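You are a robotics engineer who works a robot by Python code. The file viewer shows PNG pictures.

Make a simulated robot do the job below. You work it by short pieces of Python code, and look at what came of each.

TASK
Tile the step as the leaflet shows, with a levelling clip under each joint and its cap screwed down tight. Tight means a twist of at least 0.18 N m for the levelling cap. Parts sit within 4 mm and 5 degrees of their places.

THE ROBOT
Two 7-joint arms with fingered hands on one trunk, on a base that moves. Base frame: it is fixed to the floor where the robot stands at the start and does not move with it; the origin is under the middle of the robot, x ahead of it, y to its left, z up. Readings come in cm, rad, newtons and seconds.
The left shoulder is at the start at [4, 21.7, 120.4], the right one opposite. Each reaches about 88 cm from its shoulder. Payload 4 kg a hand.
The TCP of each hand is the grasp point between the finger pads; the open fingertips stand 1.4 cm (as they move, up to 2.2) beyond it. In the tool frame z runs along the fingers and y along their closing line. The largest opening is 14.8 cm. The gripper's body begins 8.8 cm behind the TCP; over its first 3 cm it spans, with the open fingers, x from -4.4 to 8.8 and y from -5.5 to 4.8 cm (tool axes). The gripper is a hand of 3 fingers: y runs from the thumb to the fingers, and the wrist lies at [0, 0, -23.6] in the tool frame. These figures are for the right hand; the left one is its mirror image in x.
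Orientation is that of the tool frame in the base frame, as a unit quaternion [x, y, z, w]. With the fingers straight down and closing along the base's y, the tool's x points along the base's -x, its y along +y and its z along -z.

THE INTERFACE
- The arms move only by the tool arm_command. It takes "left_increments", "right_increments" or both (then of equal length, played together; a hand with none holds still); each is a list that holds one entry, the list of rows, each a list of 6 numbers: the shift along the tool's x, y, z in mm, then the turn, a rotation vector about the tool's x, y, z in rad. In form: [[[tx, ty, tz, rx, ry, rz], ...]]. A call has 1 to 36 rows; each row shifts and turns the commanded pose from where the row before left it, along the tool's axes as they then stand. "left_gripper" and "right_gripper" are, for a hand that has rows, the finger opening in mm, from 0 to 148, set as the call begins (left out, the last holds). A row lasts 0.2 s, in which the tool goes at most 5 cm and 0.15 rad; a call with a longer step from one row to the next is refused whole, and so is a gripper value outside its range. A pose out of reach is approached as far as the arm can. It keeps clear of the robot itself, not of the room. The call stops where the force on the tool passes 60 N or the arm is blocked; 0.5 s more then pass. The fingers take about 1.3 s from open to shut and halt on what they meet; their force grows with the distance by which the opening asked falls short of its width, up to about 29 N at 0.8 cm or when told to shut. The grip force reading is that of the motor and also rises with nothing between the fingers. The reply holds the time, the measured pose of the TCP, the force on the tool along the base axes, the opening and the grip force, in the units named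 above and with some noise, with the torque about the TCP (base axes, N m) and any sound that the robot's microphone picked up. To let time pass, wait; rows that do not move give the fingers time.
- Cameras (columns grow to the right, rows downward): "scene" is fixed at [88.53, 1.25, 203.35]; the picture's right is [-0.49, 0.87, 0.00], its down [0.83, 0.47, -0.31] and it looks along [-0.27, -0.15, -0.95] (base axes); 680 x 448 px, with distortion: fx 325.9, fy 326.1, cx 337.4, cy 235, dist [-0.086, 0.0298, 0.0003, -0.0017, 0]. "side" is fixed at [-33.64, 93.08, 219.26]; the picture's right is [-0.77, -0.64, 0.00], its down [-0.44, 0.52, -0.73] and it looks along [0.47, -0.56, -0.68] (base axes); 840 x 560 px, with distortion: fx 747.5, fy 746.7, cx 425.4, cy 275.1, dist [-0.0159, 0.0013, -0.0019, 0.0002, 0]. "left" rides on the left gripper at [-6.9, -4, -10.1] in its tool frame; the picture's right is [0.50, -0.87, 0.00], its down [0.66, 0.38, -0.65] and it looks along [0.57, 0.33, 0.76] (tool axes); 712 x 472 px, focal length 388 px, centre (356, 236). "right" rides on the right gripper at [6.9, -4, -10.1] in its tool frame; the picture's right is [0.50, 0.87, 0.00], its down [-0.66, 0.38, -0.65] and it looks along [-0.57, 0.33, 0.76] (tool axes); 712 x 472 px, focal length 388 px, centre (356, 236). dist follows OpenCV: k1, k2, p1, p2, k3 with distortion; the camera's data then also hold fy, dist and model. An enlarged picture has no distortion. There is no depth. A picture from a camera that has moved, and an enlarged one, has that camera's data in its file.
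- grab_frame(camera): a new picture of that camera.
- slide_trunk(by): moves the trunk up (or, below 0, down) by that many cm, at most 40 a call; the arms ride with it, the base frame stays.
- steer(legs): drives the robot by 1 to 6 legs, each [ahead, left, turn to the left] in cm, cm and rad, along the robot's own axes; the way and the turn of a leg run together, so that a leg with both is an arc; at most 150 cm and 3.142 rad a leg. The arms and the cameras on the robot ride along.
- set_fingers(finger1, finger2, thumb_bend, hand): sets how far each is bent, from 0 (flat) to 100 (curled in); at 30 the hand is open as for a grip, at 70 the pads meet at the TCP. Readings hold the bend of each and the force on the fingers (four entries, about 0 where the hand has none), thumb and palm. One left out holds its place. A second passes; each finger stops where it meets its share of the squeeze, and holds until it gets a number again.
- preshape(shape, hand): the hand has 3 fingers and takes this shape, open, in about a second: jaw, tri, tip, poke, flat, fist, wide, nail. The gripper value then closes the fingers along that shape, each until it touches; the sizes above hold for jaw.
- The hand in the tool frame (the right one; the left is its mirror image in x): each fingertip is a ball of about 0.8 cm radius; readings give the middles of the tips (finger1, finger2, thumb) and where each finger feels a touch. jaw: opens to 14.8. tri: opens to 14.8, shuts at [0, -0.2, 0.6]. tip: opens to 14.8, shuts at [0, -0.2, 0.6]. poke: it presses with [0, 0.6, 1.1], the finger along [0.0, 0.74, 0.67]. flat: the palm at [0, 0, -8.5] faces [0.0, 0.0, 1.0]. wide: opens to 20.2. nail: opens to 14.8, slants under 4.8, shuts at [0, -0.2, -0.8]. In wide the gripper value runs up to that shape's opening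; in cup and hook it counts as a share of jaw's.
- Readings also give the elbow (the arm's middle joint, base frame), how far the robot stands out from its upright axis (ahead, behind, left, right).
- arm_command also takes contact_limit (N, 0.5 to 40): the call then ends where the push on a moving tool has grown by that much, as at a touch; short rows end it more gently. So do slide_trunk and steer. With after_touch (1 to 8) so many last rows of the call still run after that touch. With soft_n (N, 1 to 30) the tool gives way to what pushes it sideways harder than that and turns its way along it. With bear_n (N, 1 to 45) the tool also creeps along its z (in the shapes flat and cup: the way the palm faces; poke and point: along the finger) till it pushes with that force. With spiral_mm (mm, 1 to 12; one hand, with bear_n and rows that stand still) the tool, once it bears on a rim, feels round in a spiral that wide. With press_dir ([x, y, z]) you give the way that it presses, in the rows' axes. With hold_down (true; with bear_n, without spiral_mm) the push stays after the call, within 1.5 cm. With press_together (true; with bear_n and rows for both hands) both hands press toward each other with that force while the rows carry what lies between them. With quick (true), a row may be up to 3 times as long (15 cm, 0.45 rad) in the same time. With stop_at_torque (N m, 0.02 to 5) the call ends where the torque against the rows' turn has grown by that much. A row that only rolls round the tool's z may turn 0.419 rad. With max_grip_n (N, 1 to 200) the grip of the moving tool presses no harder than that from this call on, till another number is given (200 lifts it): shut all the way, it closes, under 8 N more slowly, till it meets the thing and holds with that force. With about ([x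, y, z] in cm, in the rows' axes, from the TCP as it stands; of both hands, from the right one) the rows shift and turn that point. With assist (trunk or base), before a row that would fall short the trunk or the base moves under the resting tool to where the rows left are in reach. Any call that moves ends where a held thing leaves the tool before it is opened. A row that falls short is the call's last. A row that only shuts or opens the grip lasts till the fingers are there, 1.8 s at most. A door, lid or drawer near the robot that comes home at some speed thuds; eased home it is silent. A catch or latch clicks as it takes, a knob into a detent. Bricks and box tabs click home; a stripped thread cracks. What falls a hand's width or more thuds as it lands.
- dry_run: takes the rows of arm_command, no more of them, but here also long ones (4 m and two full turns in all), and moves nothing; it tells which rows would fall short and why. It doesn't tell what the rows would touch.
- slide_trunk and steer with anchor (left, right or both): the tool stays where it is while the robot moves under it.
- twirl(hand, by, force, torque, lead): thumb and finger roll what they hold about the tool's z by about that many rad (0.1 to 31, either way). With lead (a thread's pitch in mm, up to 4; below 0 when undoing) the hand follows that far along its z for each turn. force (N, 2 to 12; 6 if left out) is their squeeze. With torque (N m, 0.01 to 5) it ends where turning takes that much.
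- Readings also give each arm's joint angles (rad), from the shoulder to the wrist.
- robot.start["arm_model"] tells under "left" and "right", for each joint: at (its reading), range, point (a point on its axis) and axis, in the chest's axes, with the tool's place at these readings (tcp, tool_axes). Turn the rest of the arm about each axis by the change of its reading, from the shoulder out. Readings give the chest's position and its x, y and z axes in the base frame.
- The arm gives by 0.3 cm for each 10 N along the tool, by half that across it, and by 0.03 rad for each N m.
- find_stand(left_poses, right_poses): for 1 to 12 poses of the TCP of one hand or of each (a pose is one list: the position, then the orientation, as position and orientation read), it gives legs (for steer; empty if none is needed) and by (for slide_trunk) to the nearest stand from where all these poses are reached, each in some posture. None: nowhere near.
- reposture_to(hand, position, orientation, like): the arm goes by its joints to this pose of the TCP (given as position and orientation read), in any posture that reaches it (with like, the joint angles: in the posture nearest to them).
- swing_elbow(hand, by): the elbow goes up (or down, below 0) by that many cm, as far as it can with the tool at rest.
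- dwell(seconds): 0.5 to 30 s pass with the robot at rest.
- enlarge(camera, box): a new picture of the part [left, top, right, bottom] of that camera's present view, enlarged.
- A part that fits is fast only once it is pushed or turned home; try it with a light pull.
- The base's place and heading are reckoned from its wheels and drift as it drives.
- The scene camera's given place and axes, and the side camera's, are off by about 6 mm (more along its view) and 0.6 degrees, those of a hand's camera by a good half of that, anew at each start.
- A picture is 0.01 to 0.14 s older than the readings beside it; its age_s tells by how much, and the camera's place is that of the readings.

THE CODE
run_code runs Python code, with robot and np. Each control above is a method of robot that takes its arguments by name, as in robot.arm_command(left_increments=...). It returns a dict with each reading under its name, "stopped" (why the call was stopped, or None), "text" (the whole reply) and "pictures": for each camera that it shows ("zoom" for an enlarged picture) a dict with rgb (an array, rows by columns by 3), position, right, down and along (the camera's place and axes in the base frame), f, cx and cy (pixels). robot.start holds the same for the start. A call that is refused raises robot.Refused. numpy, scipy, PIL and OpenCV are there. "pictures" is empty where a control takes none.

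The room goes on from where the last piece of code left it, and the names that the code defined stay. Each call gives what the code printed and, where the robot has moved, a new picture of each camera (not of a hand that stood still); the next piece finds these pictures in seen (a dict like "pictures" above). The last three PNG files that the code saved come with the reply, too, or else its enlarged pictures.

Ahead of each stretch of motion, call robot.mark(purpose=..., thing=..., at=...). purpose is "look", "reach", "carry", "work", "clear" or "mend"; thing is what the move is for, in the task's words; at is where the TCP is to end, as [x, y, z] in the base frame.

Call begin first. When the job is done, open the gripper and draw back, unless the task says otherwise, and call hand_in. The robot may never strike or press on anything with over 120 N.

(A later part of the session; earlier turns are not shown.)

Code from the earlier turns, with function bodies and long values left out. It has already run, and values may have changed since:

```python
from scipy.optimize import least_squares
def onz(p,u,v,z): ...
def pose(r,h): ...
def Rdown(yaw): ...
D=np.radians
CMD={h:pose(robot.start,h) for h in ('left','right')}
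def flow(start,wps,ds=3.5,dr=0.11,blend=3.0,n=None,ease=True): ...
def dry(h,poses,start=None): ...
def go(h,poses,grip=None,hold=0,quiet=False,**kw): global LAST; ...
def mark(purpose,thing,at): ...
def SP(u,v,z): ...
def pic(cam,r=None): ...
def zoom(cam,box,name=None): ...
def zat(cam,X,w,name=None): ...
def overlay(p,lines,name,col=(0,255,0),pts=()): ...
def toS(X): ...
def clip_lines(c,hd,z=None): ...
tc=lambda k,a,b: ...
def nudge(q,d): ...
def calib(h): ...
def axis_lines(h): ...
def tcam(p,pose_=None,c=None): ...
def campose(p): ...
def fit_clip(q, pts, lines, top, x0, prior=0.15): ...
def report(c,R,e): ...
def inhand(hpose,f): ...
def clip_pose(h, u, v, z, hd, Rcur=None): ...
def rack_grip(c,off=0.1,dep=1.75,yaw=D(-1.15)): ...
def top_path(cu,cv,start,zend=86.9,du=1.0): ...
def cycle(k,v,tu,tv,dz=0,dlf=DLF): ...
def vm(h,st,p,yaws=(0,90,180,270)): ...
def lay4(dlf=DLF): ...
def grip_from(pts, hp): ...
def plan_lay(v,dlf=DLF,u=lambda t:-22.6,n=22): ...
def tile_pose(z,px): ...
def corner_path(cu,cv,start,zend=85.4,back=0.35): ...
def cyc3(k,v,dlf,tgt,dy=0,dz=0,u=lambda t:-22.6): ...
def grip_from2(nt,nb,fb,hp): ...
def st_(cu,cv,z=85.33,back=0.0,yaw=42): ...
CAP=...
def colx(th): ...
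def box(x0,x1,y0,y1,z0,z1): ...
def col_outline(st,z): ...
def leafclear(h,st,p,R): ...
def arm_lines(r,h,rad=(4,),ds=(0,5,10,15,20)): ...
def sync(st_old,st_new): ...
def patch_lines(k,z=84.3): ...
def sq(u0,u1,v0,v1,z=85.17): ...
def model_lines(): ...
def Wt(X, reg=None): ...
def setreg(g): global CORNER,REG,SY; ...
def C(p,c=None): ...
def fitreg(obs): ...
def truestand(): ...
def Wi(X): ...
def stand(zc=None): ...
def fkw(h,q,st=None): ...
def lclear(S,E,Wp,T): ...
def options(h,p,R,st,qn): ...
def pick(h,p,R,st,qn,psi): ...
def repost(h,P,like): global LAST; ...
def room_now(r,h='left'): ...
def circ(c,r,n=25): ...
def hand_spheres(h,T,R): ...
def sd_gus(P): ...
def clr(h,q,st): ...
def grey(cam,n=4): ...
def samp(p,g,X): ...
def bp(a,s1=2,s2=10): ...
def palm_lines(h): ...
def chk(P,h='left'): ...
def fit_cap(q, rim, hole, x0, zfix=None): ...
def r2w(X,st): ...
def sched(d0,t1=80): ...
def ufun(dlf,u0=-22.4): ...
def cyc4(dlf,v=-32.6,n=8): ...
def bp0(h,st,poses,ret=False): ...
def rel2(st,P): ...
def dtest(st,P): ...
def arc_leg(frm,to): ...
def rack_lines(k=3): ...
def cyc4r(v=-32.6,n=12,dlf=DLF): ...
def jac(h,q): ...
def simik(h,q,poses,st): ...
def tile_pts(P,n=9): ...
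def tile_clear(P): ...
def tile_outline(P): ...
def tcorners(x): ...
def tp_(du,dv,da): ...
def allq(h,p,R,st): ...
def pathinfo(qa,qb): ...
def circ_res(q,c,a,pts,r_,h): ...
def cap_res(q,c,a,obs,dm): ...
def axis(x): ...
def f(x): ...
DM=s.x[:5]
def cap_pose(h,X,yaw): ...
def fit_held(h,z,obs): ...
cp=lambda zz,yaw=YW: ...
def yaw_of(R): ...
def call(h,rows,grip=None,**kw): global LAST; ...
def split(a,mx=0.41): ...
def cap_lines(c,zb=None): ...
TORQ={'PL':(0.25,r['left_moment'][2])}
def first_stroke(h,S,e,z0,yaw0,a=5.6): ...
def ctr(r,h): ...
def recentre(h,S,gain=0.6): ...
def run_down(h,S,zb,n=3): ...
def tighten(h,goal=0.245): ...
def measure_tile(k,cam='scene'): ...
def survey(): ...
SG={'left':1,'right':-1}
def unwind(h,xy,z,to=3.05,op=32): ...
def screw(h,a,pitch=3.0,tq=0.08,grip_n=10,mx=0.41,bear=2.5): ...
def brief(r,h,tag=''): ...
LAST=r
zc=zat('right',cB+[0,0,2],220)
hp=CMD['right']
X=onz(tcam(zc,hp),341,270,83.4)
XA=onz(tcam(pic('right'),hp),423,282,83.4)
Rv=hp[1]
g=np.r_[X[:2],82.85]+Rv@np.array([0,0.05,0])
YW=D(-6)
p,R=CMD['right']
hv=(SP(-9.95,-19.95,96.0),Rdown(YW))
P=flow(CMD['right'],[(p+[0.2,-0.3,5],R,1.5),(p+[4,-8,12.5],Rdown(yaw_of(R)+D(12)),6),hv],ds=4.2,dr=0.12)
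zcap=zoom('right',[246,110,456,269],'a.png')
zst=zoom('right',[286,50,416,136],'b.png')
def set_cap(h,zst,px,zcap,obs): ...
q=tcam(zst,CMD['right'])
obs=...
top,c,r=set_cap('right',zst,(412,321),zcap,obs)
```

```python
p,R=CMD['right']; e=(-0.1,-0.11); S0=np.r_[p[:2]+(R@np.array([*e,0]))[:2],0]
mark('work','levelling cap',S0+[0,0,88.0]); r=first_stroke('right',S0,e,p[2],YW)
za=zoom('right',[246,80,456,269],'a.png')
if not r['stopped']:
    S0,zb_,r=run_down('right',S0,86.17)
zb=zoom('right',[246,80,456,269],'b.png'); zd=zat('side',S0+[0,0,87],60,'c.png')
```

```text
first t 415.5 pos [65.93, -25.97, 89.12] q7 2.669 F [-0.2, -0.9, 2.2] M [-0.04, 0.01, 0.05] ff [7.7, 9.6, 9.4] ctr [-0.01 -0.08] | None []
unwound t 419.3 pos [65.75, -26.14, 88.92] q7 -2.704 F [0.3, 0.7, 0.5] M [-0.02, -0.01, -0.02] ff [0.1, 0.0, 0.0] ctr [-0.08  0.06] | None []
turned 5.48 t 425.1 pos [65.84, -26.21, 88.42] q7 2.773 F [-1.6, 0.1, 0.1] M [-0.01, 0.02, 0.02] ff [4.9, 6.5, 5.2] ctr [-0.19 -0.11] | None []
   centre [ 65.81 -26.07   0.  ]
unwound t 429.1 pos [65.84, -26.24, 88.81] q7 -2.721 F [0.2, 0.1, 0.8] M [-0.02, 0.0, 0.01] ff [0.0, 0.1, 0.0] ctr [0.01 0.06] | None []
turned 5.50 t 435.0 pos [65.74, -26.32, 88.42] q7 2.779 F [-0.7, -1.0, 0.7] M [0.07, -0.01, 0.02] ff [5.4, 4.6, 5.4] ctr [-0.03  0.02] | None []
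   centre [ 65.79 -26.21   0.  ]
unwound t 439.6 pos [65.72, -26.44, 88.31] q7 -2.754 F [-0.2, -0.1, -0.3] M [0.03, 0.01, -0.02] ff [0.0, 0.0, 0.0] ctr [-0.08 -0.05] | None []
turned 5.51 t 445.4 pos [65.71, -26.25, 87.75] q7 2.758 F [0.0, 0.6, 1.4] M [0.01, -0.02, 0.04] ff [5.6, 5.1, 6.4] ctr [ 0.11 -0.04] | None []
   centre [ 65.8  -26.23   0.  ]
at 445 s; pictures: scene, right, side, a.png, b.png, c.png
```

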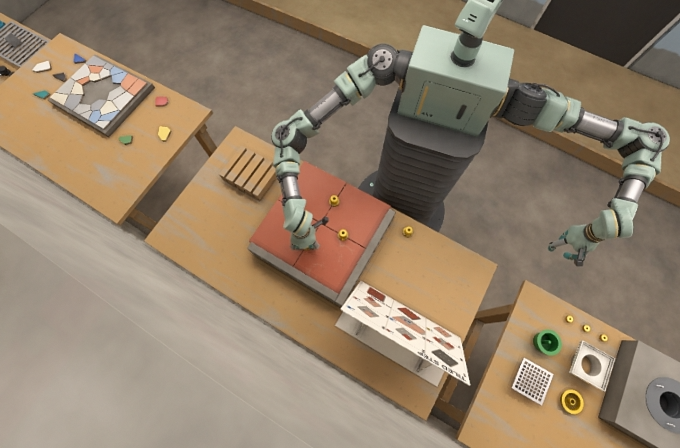

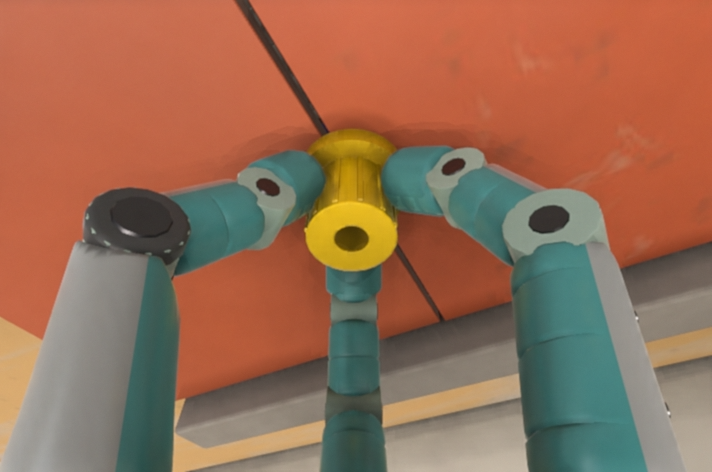

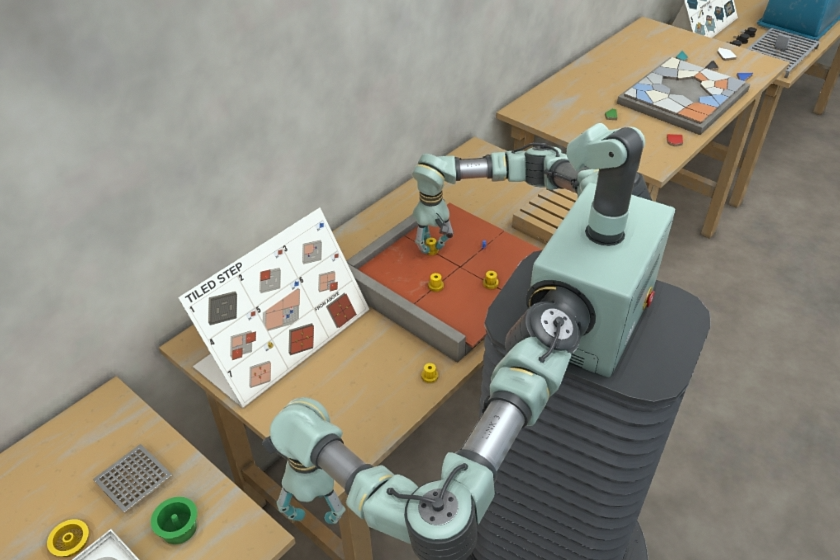

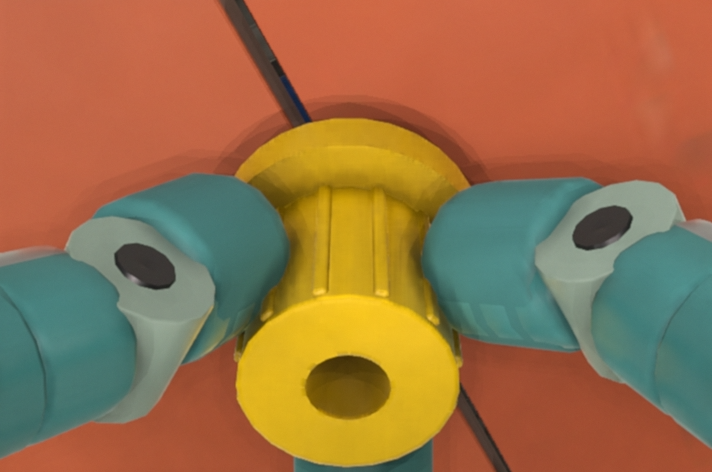

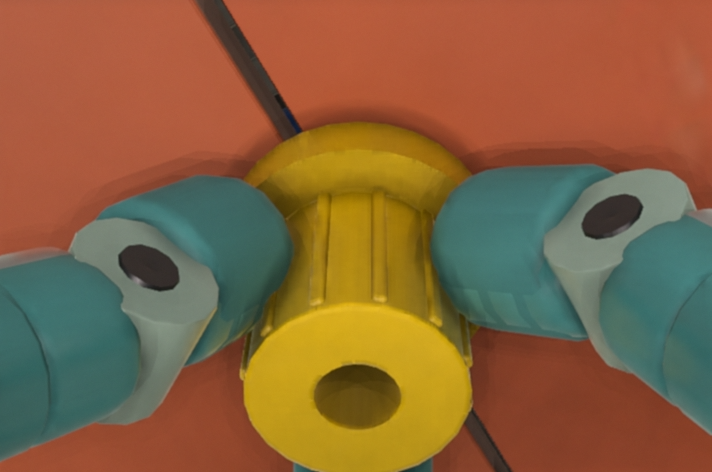

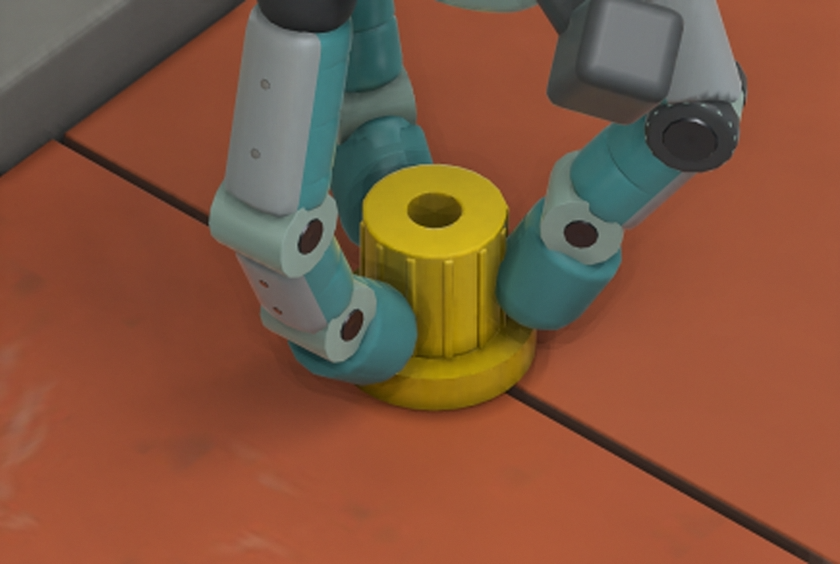

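```python
def tighten(h):
    out=[]
    for i in range(6):
        r=call(h,[[0,0,0.02,0,0,0.05]]*(4 if i==0 else 1)+[[0]*6],grip=0,max_grip_n=19); brief(r,h,'tighten'); out.append(r[h+'_moment'][2])
        if r['stopped'] or out[-1]>=0.27 or (i>0 and (out[-1]+out[-2])/2>=0.228): break
    return out
S0=recentre('right',S0); r=unwind('right',S0,88.1,to=1.4)
r=screw('right',4.1,pitch=3,tq=0.08,grip_n=12,mx=0.22,bear=1.5); za=zoom('right',[246,80,456,269],'a.png')
if r['stopped']: TORQ['PF']=tighten('right')
zb=zoom('right',[246,80,456,269],'b.png')
```

```text
unwound t 448.5 pos [65.73, -26.33, 88.19] q7 -1.147 F [0.0, 0.2, 0.2] M [-0.02, 0.03, -0.01] ff [0.1, 0.0, 0.0] ctr [ 0.02 -0.02] | None []
turned 2.29 t 453.1 pos [65.65, -26.49, 87.9] q7 1.145 F [-0.7, -1.8, 0.0] M [-0.03, 0.0, 0.03] ff [10.9, 13.0, 10.8] ctr [0.04 0.07] | stopped in row 15 (right hand): the torque grew by the amount asked; the commanded pose is now the measured one []
tighten t 454.5 pos [65.66, -26.47, 87.88] q7 1.323 F [-0.7, -1.5, 0.2] M [-0.03, 0.0, 0.26] ff [19.3, 17.8, 15.0] ctr [-0.06  0.04] | None []
tighten t 455.1 pos [65.65, -26.48, 87.88] q7 1.361 F [-0.1, -0.6, 0.8] M [0.02, 0.0, 0.24] ff [19.3, 18.8, 14.9] ctr [-0.06  0.04] | None []
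at 455 s; pictures: scene, right, side, a.png, b.png
```

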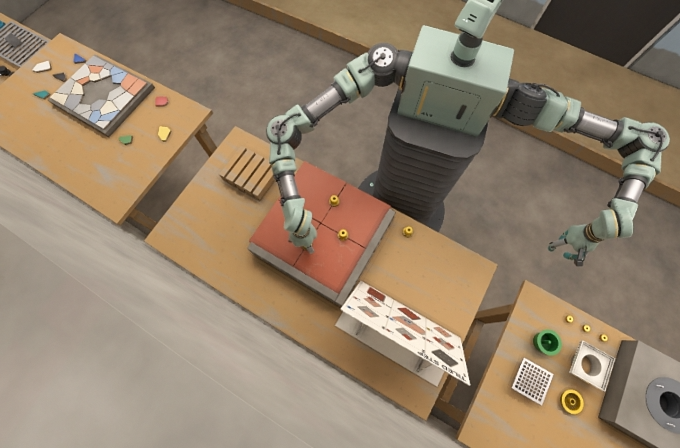

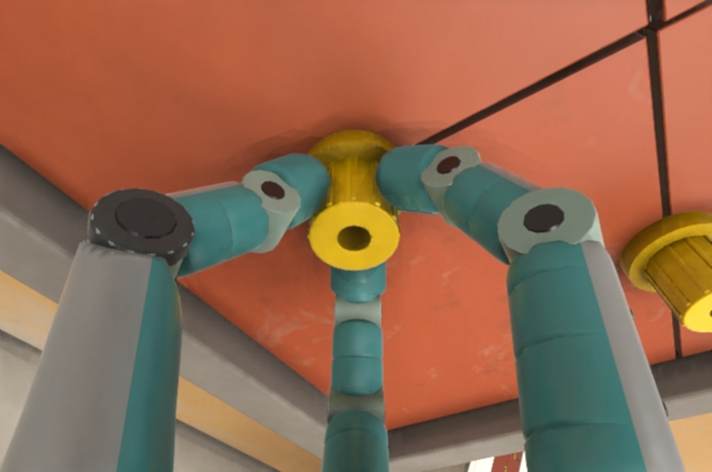

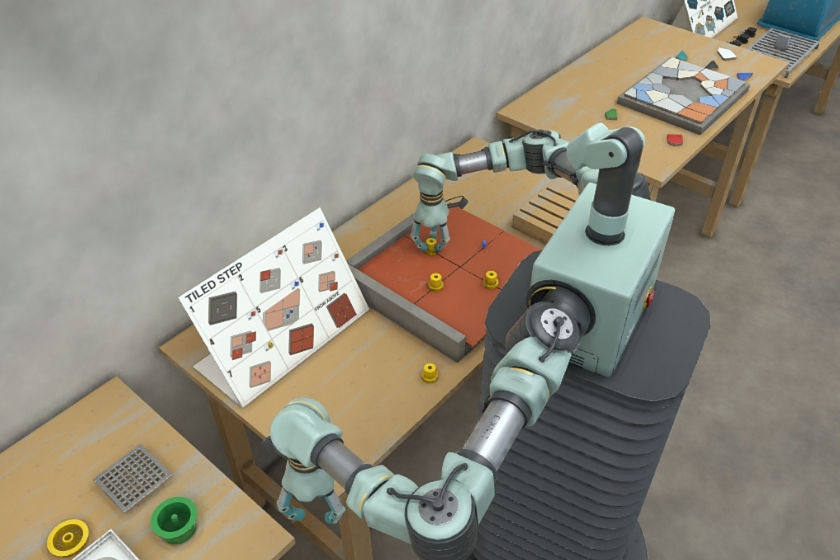

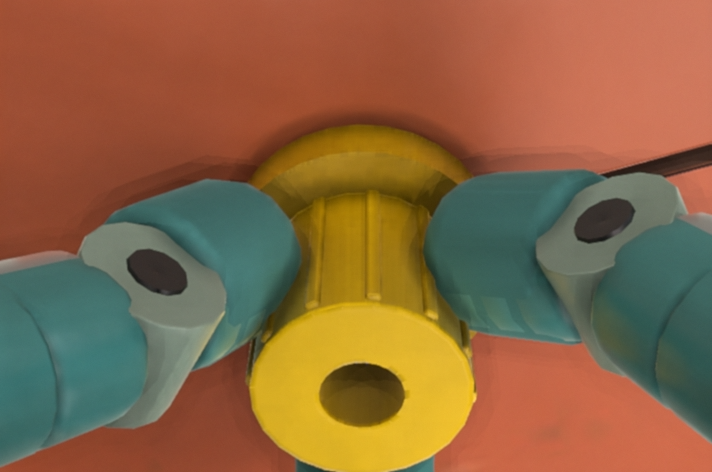

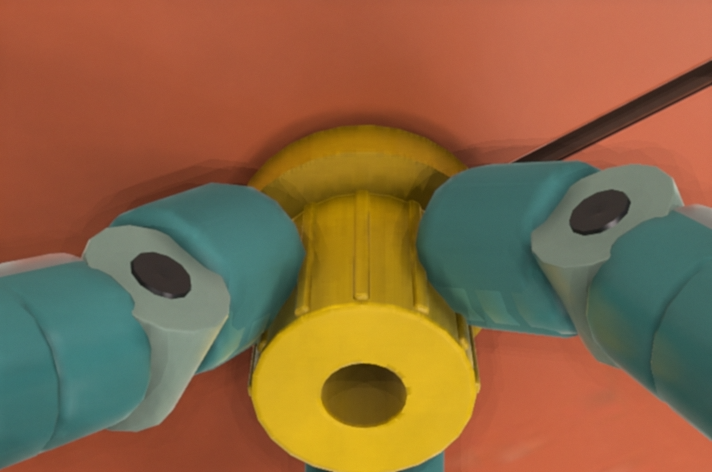

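```python
CMD['right']=pose(LAST,'right'); p,R=CMD['right']; y0=yaw_of(R); print(np.degrees(y0))
P0=[(p,Rdown(y0+0.07)),(p+[0,0,1.3],Rdown(y0+0.12)),(p+[-0.3,0.3,3.8],Rdown(y0+0.22))]
cA=np.array([40.05,4.75,80]); hv=(cA+[0,0,8.0],Rdown(y0+2.2))
P1=flow(P0[-1],[(p+[-4,5,7.5],Rdown(y0+0.55),3),(cA+[1.5,-2,13.5],Rdown(y0+2.1),3),hv],ds=4.0,dr=0.2); print(len(P1),dry('right',P0+P1+[(cA+[0,0,2.8],hv[1])]),[x[0].round(0).tolist() for x in P1],np.degrees(yaw_of(hv[1])))
mark('clear','levelling cap',P0[-1][0]); r=go('right',P0,grip=40,quiet=True); print(r['stopped'],r['right_wrist_force'])
mark('reach','levelling cap',cA+[0,0,2.8]); r=go('right',P1)
zc=zat('right',cA+[0,0,2],220); overlay(zc,cap_lines(cA),'a.png'); zs=zat('scene',SP(-20,-24,85),110,'b.png')
for k in (3,4): print(k,measure_tile(k))
```

```text
119.29463852095316
13 every row is in reach [[64.0, -25.0, 93.0], [62.0, -22.0, 95.0], [60.0, -19.0, 95.0], [58.0, -17.0, 95.0], [55.0, -14.0, 95.0], [53.0, -11.0, 95.0], [50.0, -8.0, 94.0], [48.0, -5.0, 94.0], [46.0, -2.0, 94.0], [43.0, 1.0, 94.0], [41.0, 3.0, 92.0], [40.0, 4.0, 89.0], [40.0, 5.0, 88.0]] -114.65464655026572
None [0.0, 0.0, 0.5]
Traceback (most recent call last):
  File "code207", line 7, in <module>
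    mark('reach','levelling cap',cA+[0,0,2.8]); r=go('right',P1)
                                                  ~~^^^^^^^^^^^^
  File "code20", line 39, in go
    r=robot.arm_command(**a,**kw); LAST=r
Refused: row 2 steps farther than a row can; nothing moved
at 456 s; pictures: scene, right, side
```

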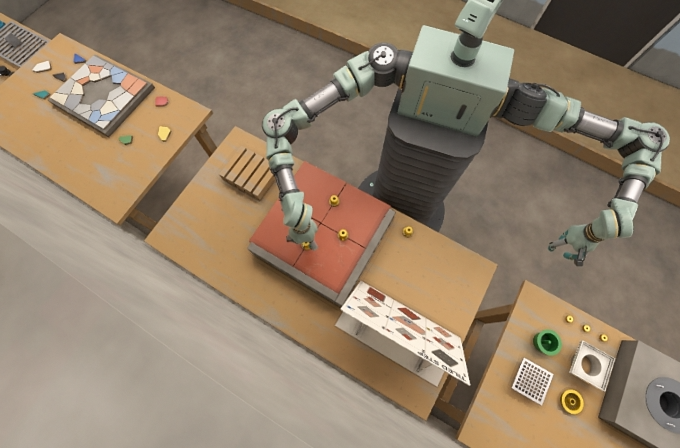

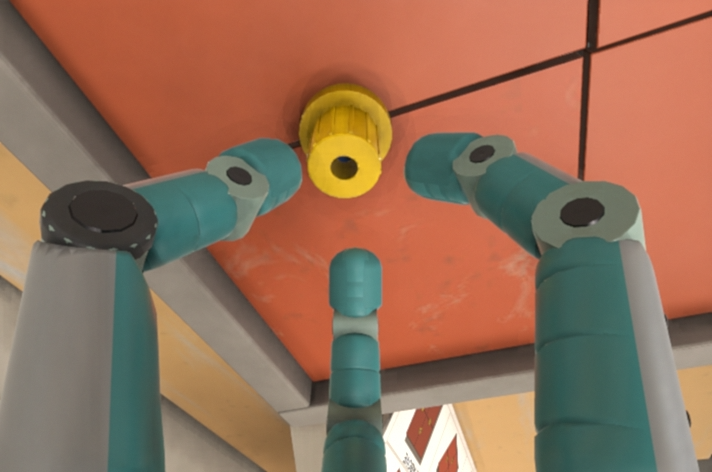

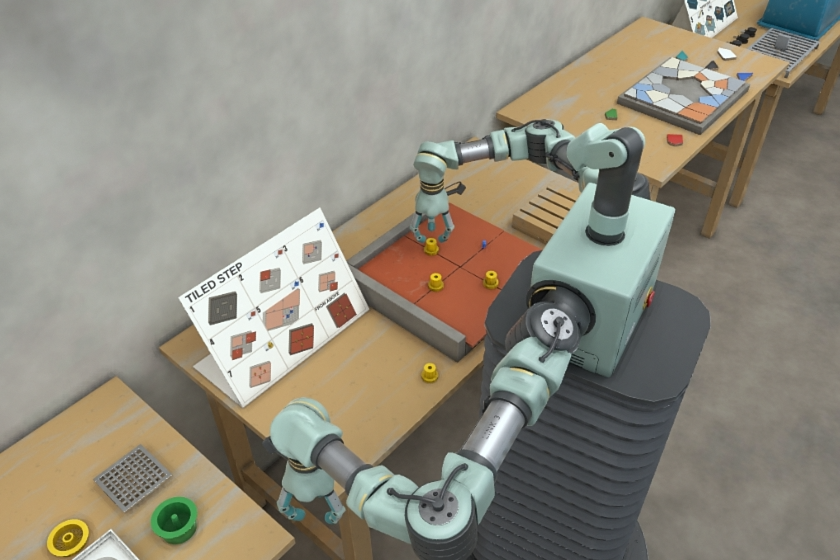

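```python
P1=flow(CMD['right'],[(p+[-4,5,7.5],Rdown(y0+0.5),3),(cA+[1.5,-2,13.5],Rdown(y0+2.0),3),hv],ds=4.0,dr=0.14); print(len(P1))
mark('reach','levelling cap',cA+[0,0,2.8]); r=go('right',P1)
zc=zat('right',cA+[0,0,2],220); overlay(zc,cap_lines(cA),'a.png'); zs=zat('scene',SP(-20,-24,85),110,'b.png')
for k in (3,4): print(k,measure_tile(k))
```

```text
16
right t 460.9 stop: None 
 pos [40.38  5.2  87.88] err [ 0.33  0.45 -0.12] rot err deg [-0.112  0.024 -0.776] 
 F [0.0, -1.0, -0.3] M [0.0, 0.01, 0.01] gap 3.89 grip 0.1 ff [0.0, 0.1, 0.0, 0.1, 0.1, 0.0] 
 tips [[2.4, 1.41, 0.59], [-2.44, 1.4, 0.56], [-0.05, -2.76, 0.65]] q [1.344, 0.108, -1.847, 1.859, -2.363, 1.62, 0.4] elbow [49.4, -20.62, 118.26] chest [6.21, -5.69, 127.43]
  right joints allow a turn about the tool's z of : [2.967, -3.84]
3 {'far': (-0.34, 0.21), 'near': (-19.97, 0.32), 'left': (-20.23, 0.3), 'right': (-40.06, 0.33)}
4 {'far': (-20.34, 0.99), 'near': (-40.2, 0.99), 'left': (-20.22, 0.68), 'right': (-40.11, 1.0)}
at 461 s; pictures: scene, right, side, a.png, b.png
```

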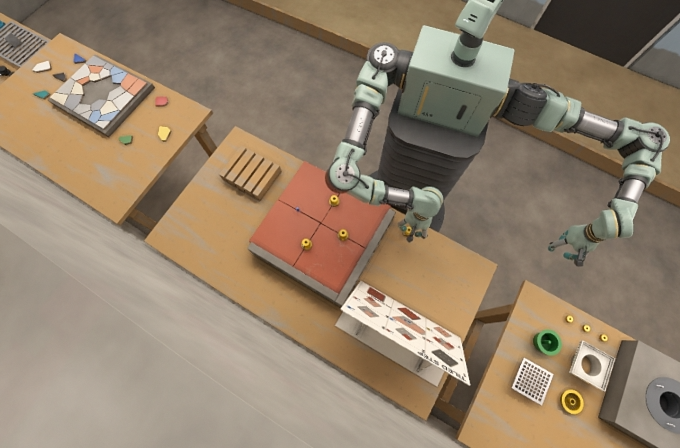

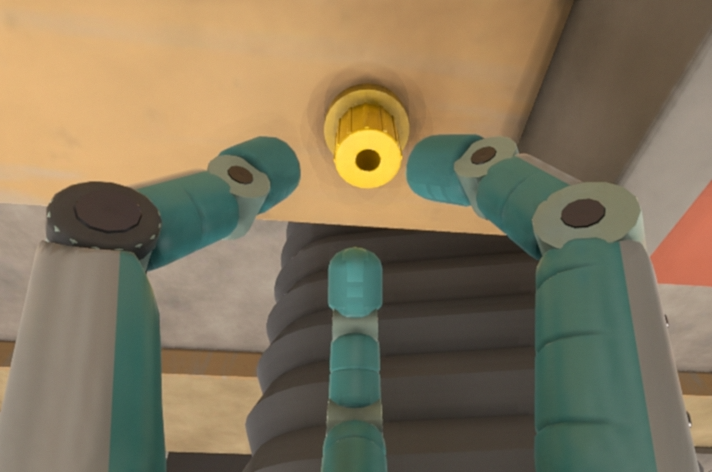

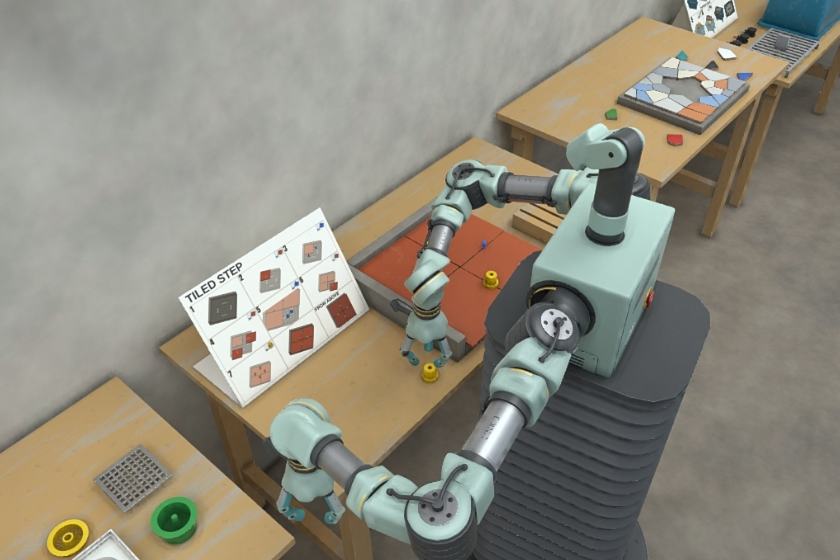

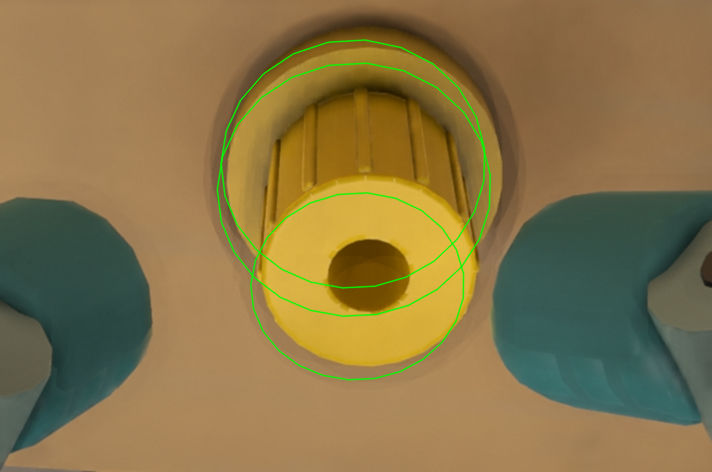

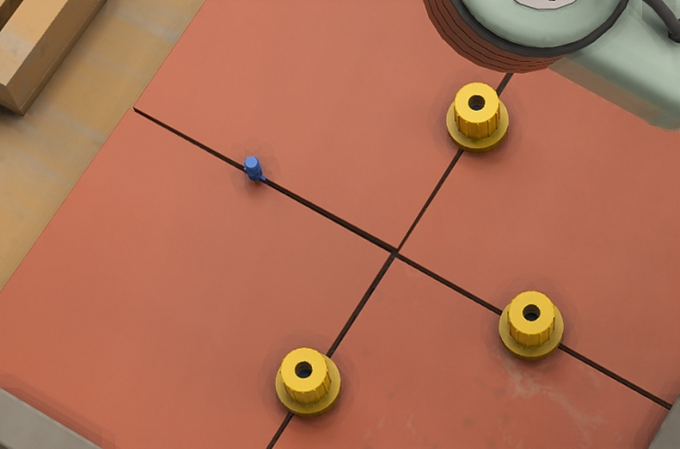

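```python
CMD['right']=pose(LAST,'right'); hp=CMD['right']; X=onz(tcam(zc,hp),368,275,83.4); print(X,X-hp[0])
Rv=Rdown(yaw_of(hp[1])); g=np.r_[X[:2],82.85]+Rv@np.array([0.03,0.06,0])
mark('reach','levelling cap',g)
r=go('right',[(np.r_[(hp[0]+(g-hp[0])*.7)[:2],86.9],Rv),(g+[0,0,2.2],Rv),(g+[0,0,0.7],Rv),(g,Rv)],quiet=True); print(r['stopped'],r['right_wrist_force'])
r=go('right',[],grip=0,hold=2,max_grip_n=10,quiet=True); brief(r,'right','grip')
if min(r['right_finger forces'][i] for i in (0,1,4))>4:
    YW=D(0); p,R=CMD['right']; hv=(SP(-20.0,-30.1,96.0),Rdown(YW))
    P=flow(CMD['right'],[(p+[0,0,5],Rdown(yaw_of(R)+D(8)),1.5),(p+[1.5,-4,12.8],Rdown(yaw_of(R)+D(24)),4),hv],ds=4.0,dr=0.135); print(len(P),dry('right',P+[(hv[0]-[0,0,8.3],hv[1])]),[x[0].round(0).tolist() for x in P[:7]])
    mark('carry','levelling cap',hv[0]-[0,0,6.8]); r=go('right',P,hold=1)
    zcap=zoom('right',[246,110,456,269],'a.png'); zst=zoom('right',[286,50,416,136],'b.png')
```

```text
[40.151  4.656 83.4  ] [-0.229 -0.544 -4.48 ]
None [-0.8, 0.3, -0.4]
grip t 463.8 pos [40.25, 4.48, 82.96] q7 0.401 F [-0.5, 0.1, -0.9] M [0.0, -0.01, 0.01] ff [6.3, 7.2, 6.9] ctr [-0.04  0.07] | None []
17 every row is in reach [[40.0, 5.0, 85.0], [40.0, 4.0, 89.0], [41.0, 2.0, 92.0], [42.0, 0.0, 95.0], [43.0, -3.0, 96.0], [44.0, -6.0, 96.0], [45.0, -9.0, 96.0]]
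right t 468.5 stop: None 
 pos [ 55.46 -36.58  95.93] err [ 0.02  -0.135 -0.07 ] rot err deg [-0.243 -0.405  0.   ] 
 F [-0.1, -0.3, 0.0] M [0.02, 0.0, -0.02] gap 2.14 grip 7.2 ff [6.1, 6.7, 0.1, 0.0, 6.9, 0.0] 
 tips [[1.59, 0.89, 0.58], [-1.7, 0.99, 0.6], [0.06, -1.82, 0.62]] q [1.834, 1.155, -2.182, 1.89, -1.991, 1.405, -2.637] elbow [36.85, -55.27, 130.16] chest [6.15, -5.86, 127.29]
  right_touch : [[1.12, 0.69, 0.53], [-1.28, 0.63, 0.57], [-0.11, -1.25, 0.57]]
  right joints allow a turn about the tool's z of : [5.76, -0.349]
at 469 s; pictures: scene, right, side, a.png, b.png
```

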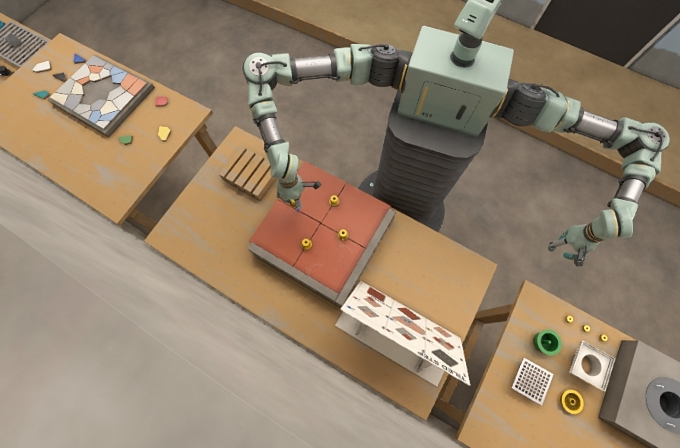

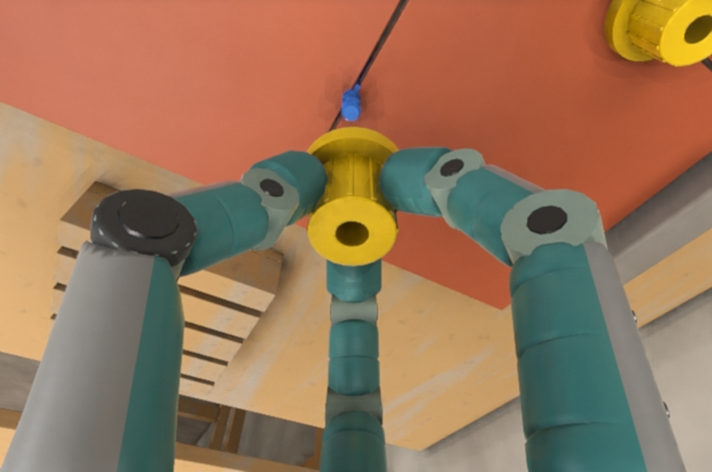

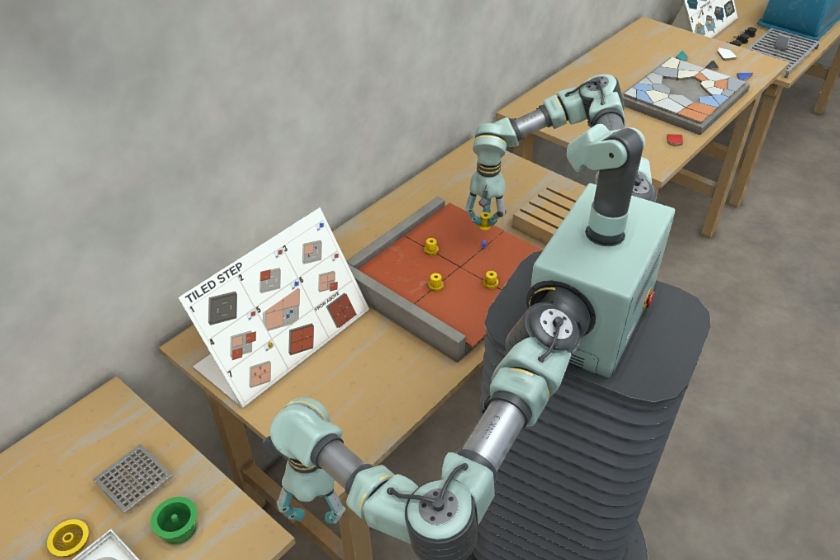

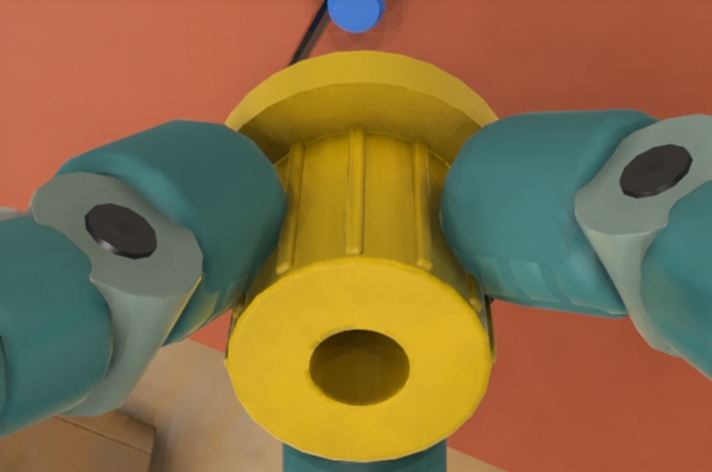

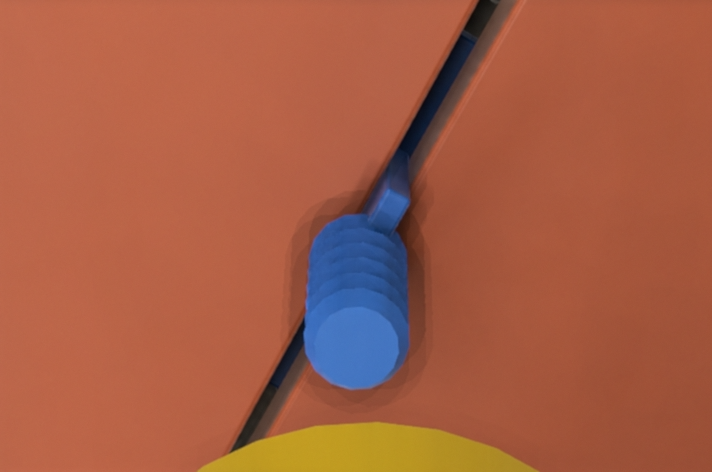

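```python
print(CMD['right'], YW)
from PIL import Image
Image.fromarray(zst['rgb']).save('zst.png'); Image.fromarray(zcap['rgb']).save('zcap.png')
```

```text
(array([ 55.44 , -36.445,  96.   ]), array([[-0.,  1.,  0.],
       [ 1.,  0.,  0.],
       [ 0.,  0., -1.]])) 0.0
at 469 s; pictures: zst.png, zcap.png
```

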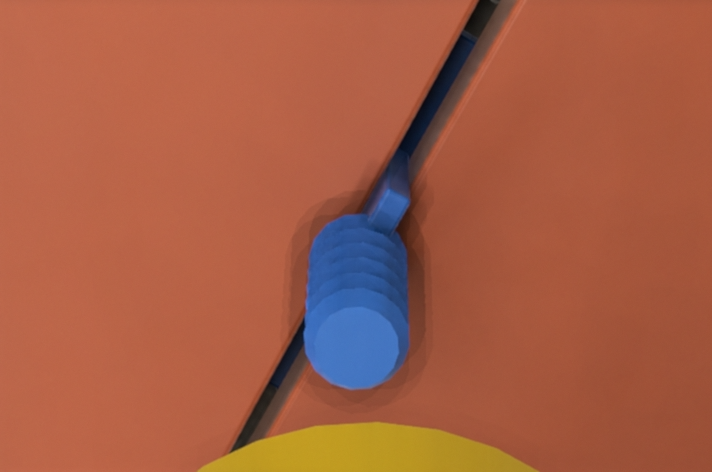

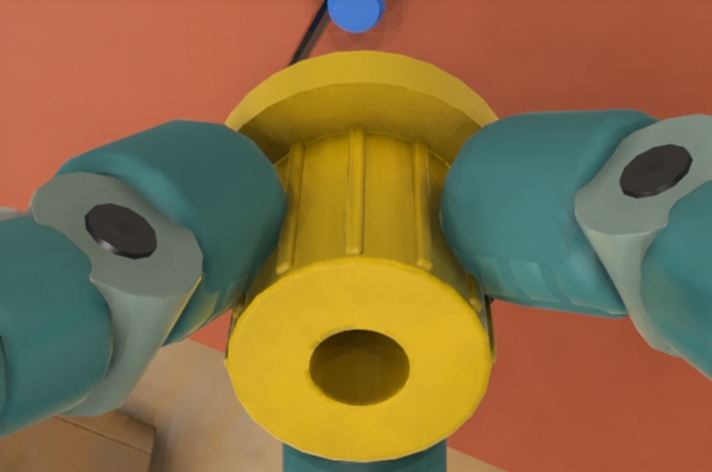

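```python
obs=dict(A=[(362,52),(310,60),(415,60)],B=[(362,83),(310,91),(415,91)],D=[(360,258),(228,360),(362,461),(491,362)],E=[(358,330),(310,367),(359,405),(409,367)])
top,c,r=set_cap('right',zst,(357,347),zcap,obs)
print(top,c,r['stopped'], ctr(LAST,'right'))
```

```text
cap [-0.078 -0.019  2.886] [ 0.015 -0.019 -1.   ] 0.02542663920339283
upright fit [-0.091 -0.046  2.961] 0.056919688995180406
stem [ 55.286 -36.597  87.335] [-20.153 -30.254  87.335] cap [-20.032 -30.185  93.077]
 t 471.0 pos [55.47, -36.67, 89.36] q7 -2.555 F [-1.0, -0.6, 1.5] M [0.0, 0.0, -0.03] ff [6.2, 7.0, 7.3] ctr [-0.08  0.05] | None []
cap bottom 86.43667339695023
[ 55.286 -36.597  87.335] [-0.084 -0.033  2.923] None [-0.082  0.047]
at 471 s; pictures: scene, right, side
```

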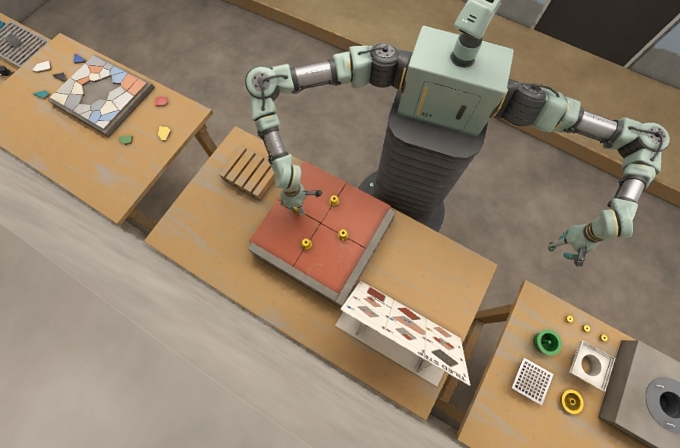

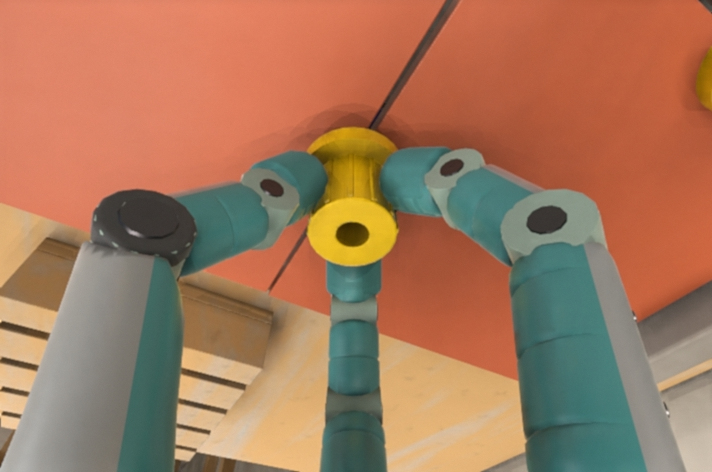

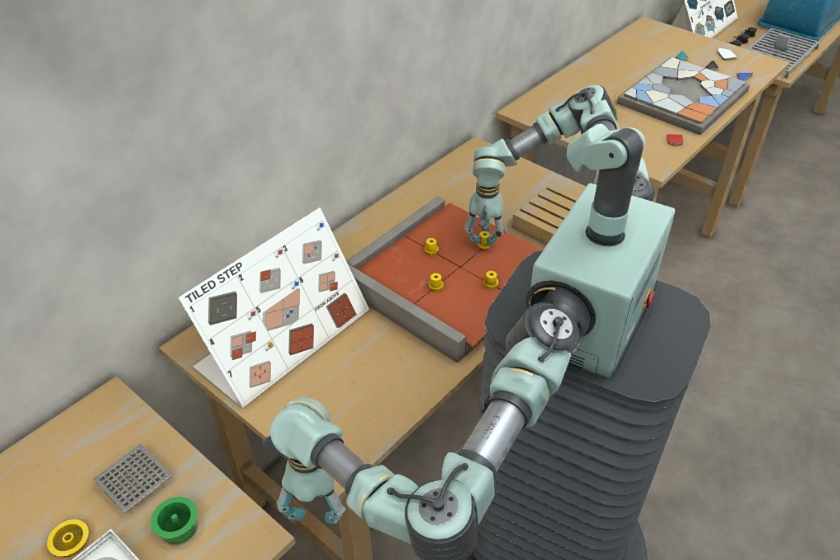

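```python
p,R=CMD['right']; e=tuple(ctr(LAST,'right')); S0=np.r_[p[:2]+(R@np.array([*e,0]))[:2],0]
print(S0, e, SG)
mark('work','levelling cap',S0+[0,0,88])
r=first_stroke('right',S0,e,p[2],YW,a=5.5)
print(r['text'][-900:])
```

```text
[ 55.366 -36.594   0.   ] (np.float64(-0.08213835195007106), np.float64(0.047148220842660044)) {'left': 1, 'right': -1}
first t 475.3 pos [55.39, -36.6, 89.05] q7 2.716 F [-0.9, 1.0, 1.8] M [0.02, 0.02, 0.05] ff [6.8, 8.1, 8.5] ctr [-0.08  0.05] | None []
: [-2.15, 51.95, 125.44]
right_position: [55.39, -36.6, 89.05]
right_orientation: [0.383, 0.924, 0.0, 0.002]
right_wrist_force: [-0.9, 1.0, 1.8]
right_moment: [0.02, 0.02, 0.05]
right_finger_gap: 2.29
right_grip_force: 6.3
right_shape: jaw
right_bend: [64.0, 64.0, 64.0]
right_finger forces: [6.8, 8.1, 0.1, 0.0, 8.5, 0.0]
right_fingertips: [[1.59, 0.89, 0.58], [-1.7, 0.99, 0.6], [0.06, -1.82, 0.62]]
right_touch: [[1.2, 0.63, 0.64], [-1.32, 0.59, 0.63], [0.07, -1.22, 0.6]]
right_joint angles: [1.012, 1.159, -1.311, 1.819, -2.344, 1.646, 2.716]
right_elbow: [35.08, -55.05, 118.81]
right joints allow a turn about the tool's z of: [0.349, -5.934]
trunk travel left (down, up): [-44.4, 6.2]
robot x, y, heading: [6.25, -6.19, 0.194]
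stands out: [48.4, 27.6, 64.6, 61.1]
chest position: [6.12, -5.84, 127.29]
chest axes: [[0.9808, 0.1948, -0.0013], [-0.1948, 0.9808, -0.0004], [0.0012, 0.0006, 1.0]]
at 475 s; pictures: scene, right, side
```

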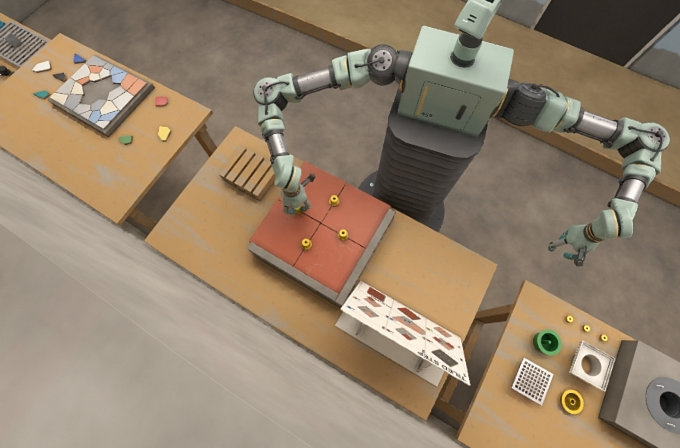

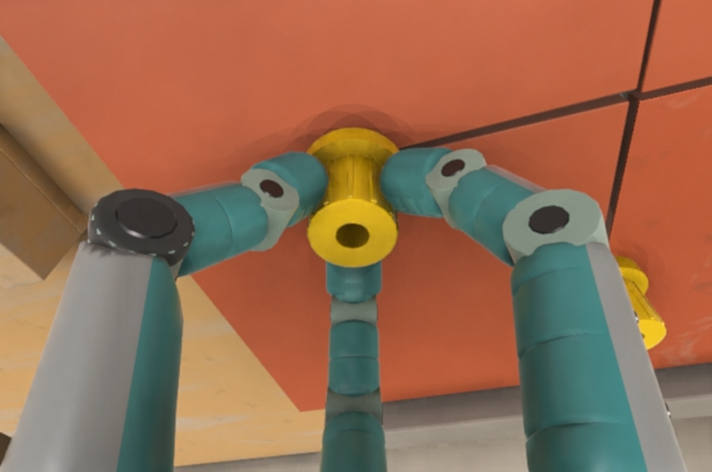

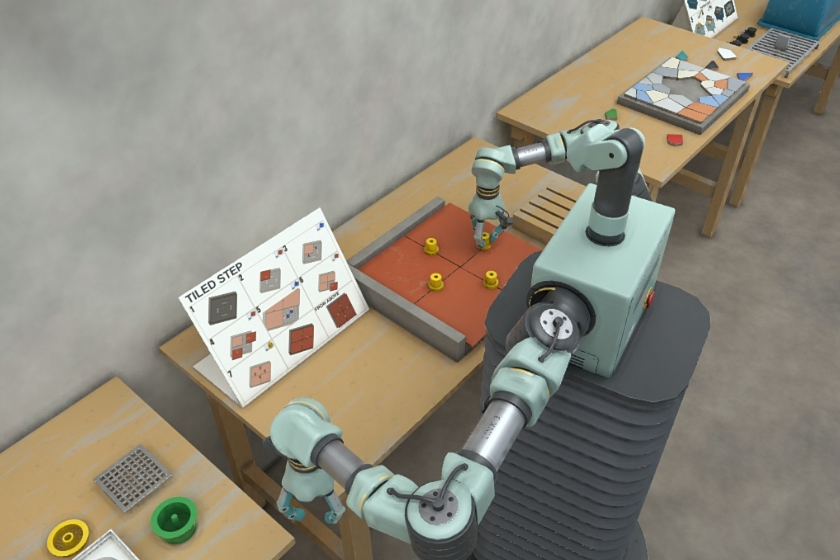

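```python
S0,zb_,r=run_down('right',S0,86.17)
print(S0,zb_,r['stopped'])
```

```text
unwound t 479.3 pos [55.35, -36.7, 88.83] q7 -2.85 F [0.3, 0.5, 0.0] M [-0.01, -0.01, 0.01] ff [0.0, 0.0, 0.1] ctr [-0.05 -0.  ] | None []
turned 5.56 t 485.5 pos [55.5, -36.44, 88.47] q7 2.709 F [-1.1, 0.5, 1.1] M [-0.06, 0.01, 0.02] ff [7.4, 8.1, 7.9] ctr [-0.11 -0.01] | None []
   centre [ 55.36 -36.58   0.  ]
unwound t 489.4 pos [55.45, -36.62, 88.62] q7 -2.84 F [-0.3, 0.0, 0.4] M [0.03, 0.0, -0.01] ff [0.0, 0.0, 0.0] ctr [-0.07  0.03] | None []
turned 5.52 t 495.3 pos [55.46, -36.61, 88.39] q7 2.676 F [0.2, 0.2, 1.9] M [0.0, -0.01, 0.03] ff [6.5, 5.4, 6.5] ctr [-0.01  0.08] | None []
   centre [ 55.38 -36.63   0.  ]
unwound t 499.8 pos [55.58, -36.46, 88.22] q7 -2.796 F [0.0, -0.2, -0.1] M [-0.01, 0.01, 0.0] ff [0.0, 0.1, 0.1] ctr [0.03 0.05] | None []
turned 5.50 t 505.7 pos [55.51, -36.58, 87.9] q7 2.7 F [-1.0, -0.9, 0.5] M [-0.03, 0.03, 0.03] ff [4.3, 5.1, 5.2] ctr [-0.06 -0.08] | None []
   centre [ 55.43 -36.6    0.  ]
[ 55.427 -36.603   0.   ] 85.33 None
at 506 s; pictures: scene, right, side
```

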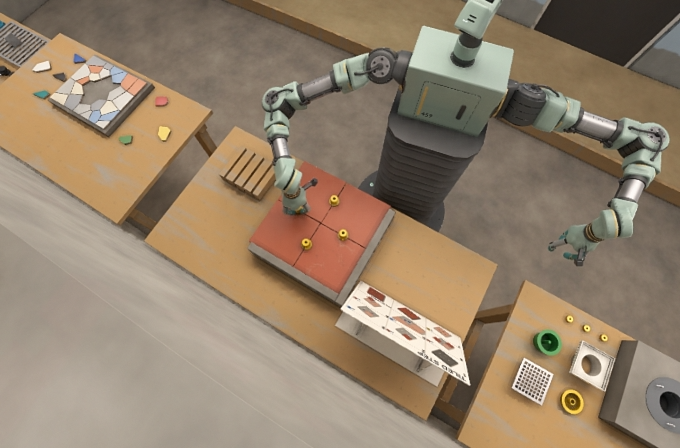

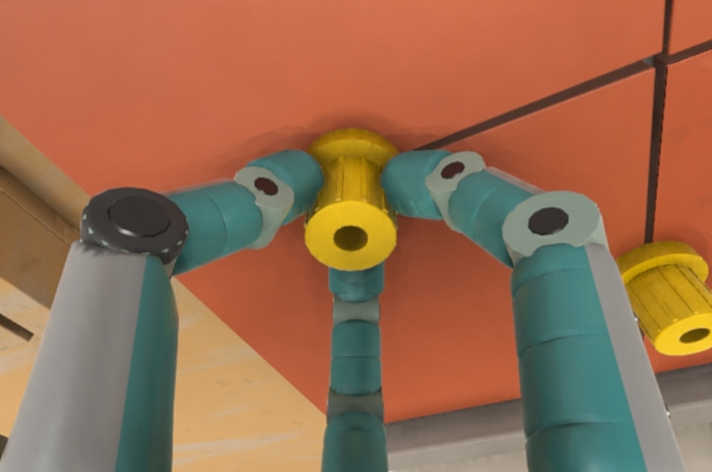

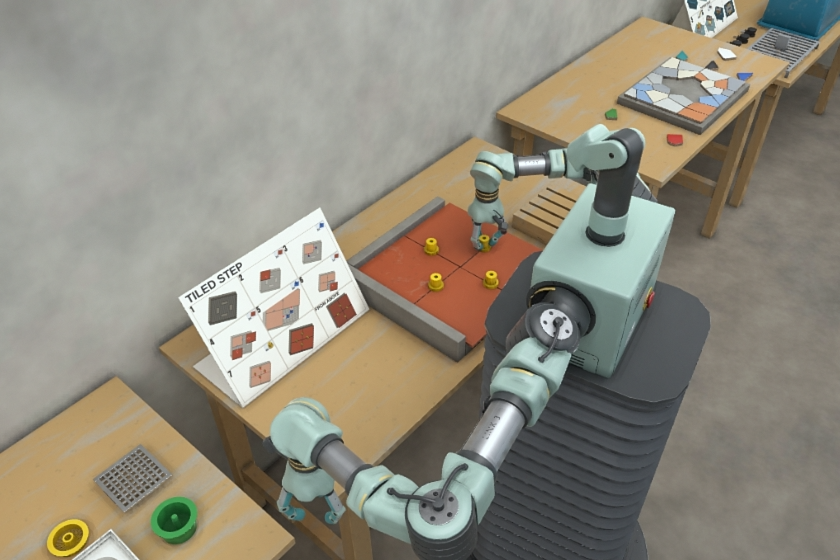

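```python
S0=recentre('right',S0); r=unwind('right',S0,88.1,to=1.4); r=screw('right',4.1,pitch=3,tq=0.08,grip_n=12,mx=0.22,bear=1.5)
if r['stopped']:
    out=tighten('right'); print(out)
```

```text
unwound t 508.7 pos [55.55, -36.65, 88.18] q7 -1.173 F [-0.2, 0.4, 0.1] M [0.0, 0.0, -0.01] ff [0.0, 0.0, 0.0] ctr [-0.08 -0.04] | None []
turned 2.36 t 513.7 pos [55.47, -36.69, 87.79] q7 1.185 F [-1.4, 0.1, 0.2] M [0.0, 0.0, 0.05] ff [9.5, 12.6, 11.3] ctr [0.06 0.  ] | stopped in row 15 (right hand): the torque grew by the amount asked; the commanded pose is now the measured one []
tighten t 515.0 pos [55.48, -36.53, 87.8] q7 1.356 F [0.1, 0.4, 0.1] M [-0.01, 0.01, 0.27] ff [17.2, 17.4, 20.3] ctr [0.05 0.04] | None []
[0.27]
at 515 s; pictures: scene, right, side
```

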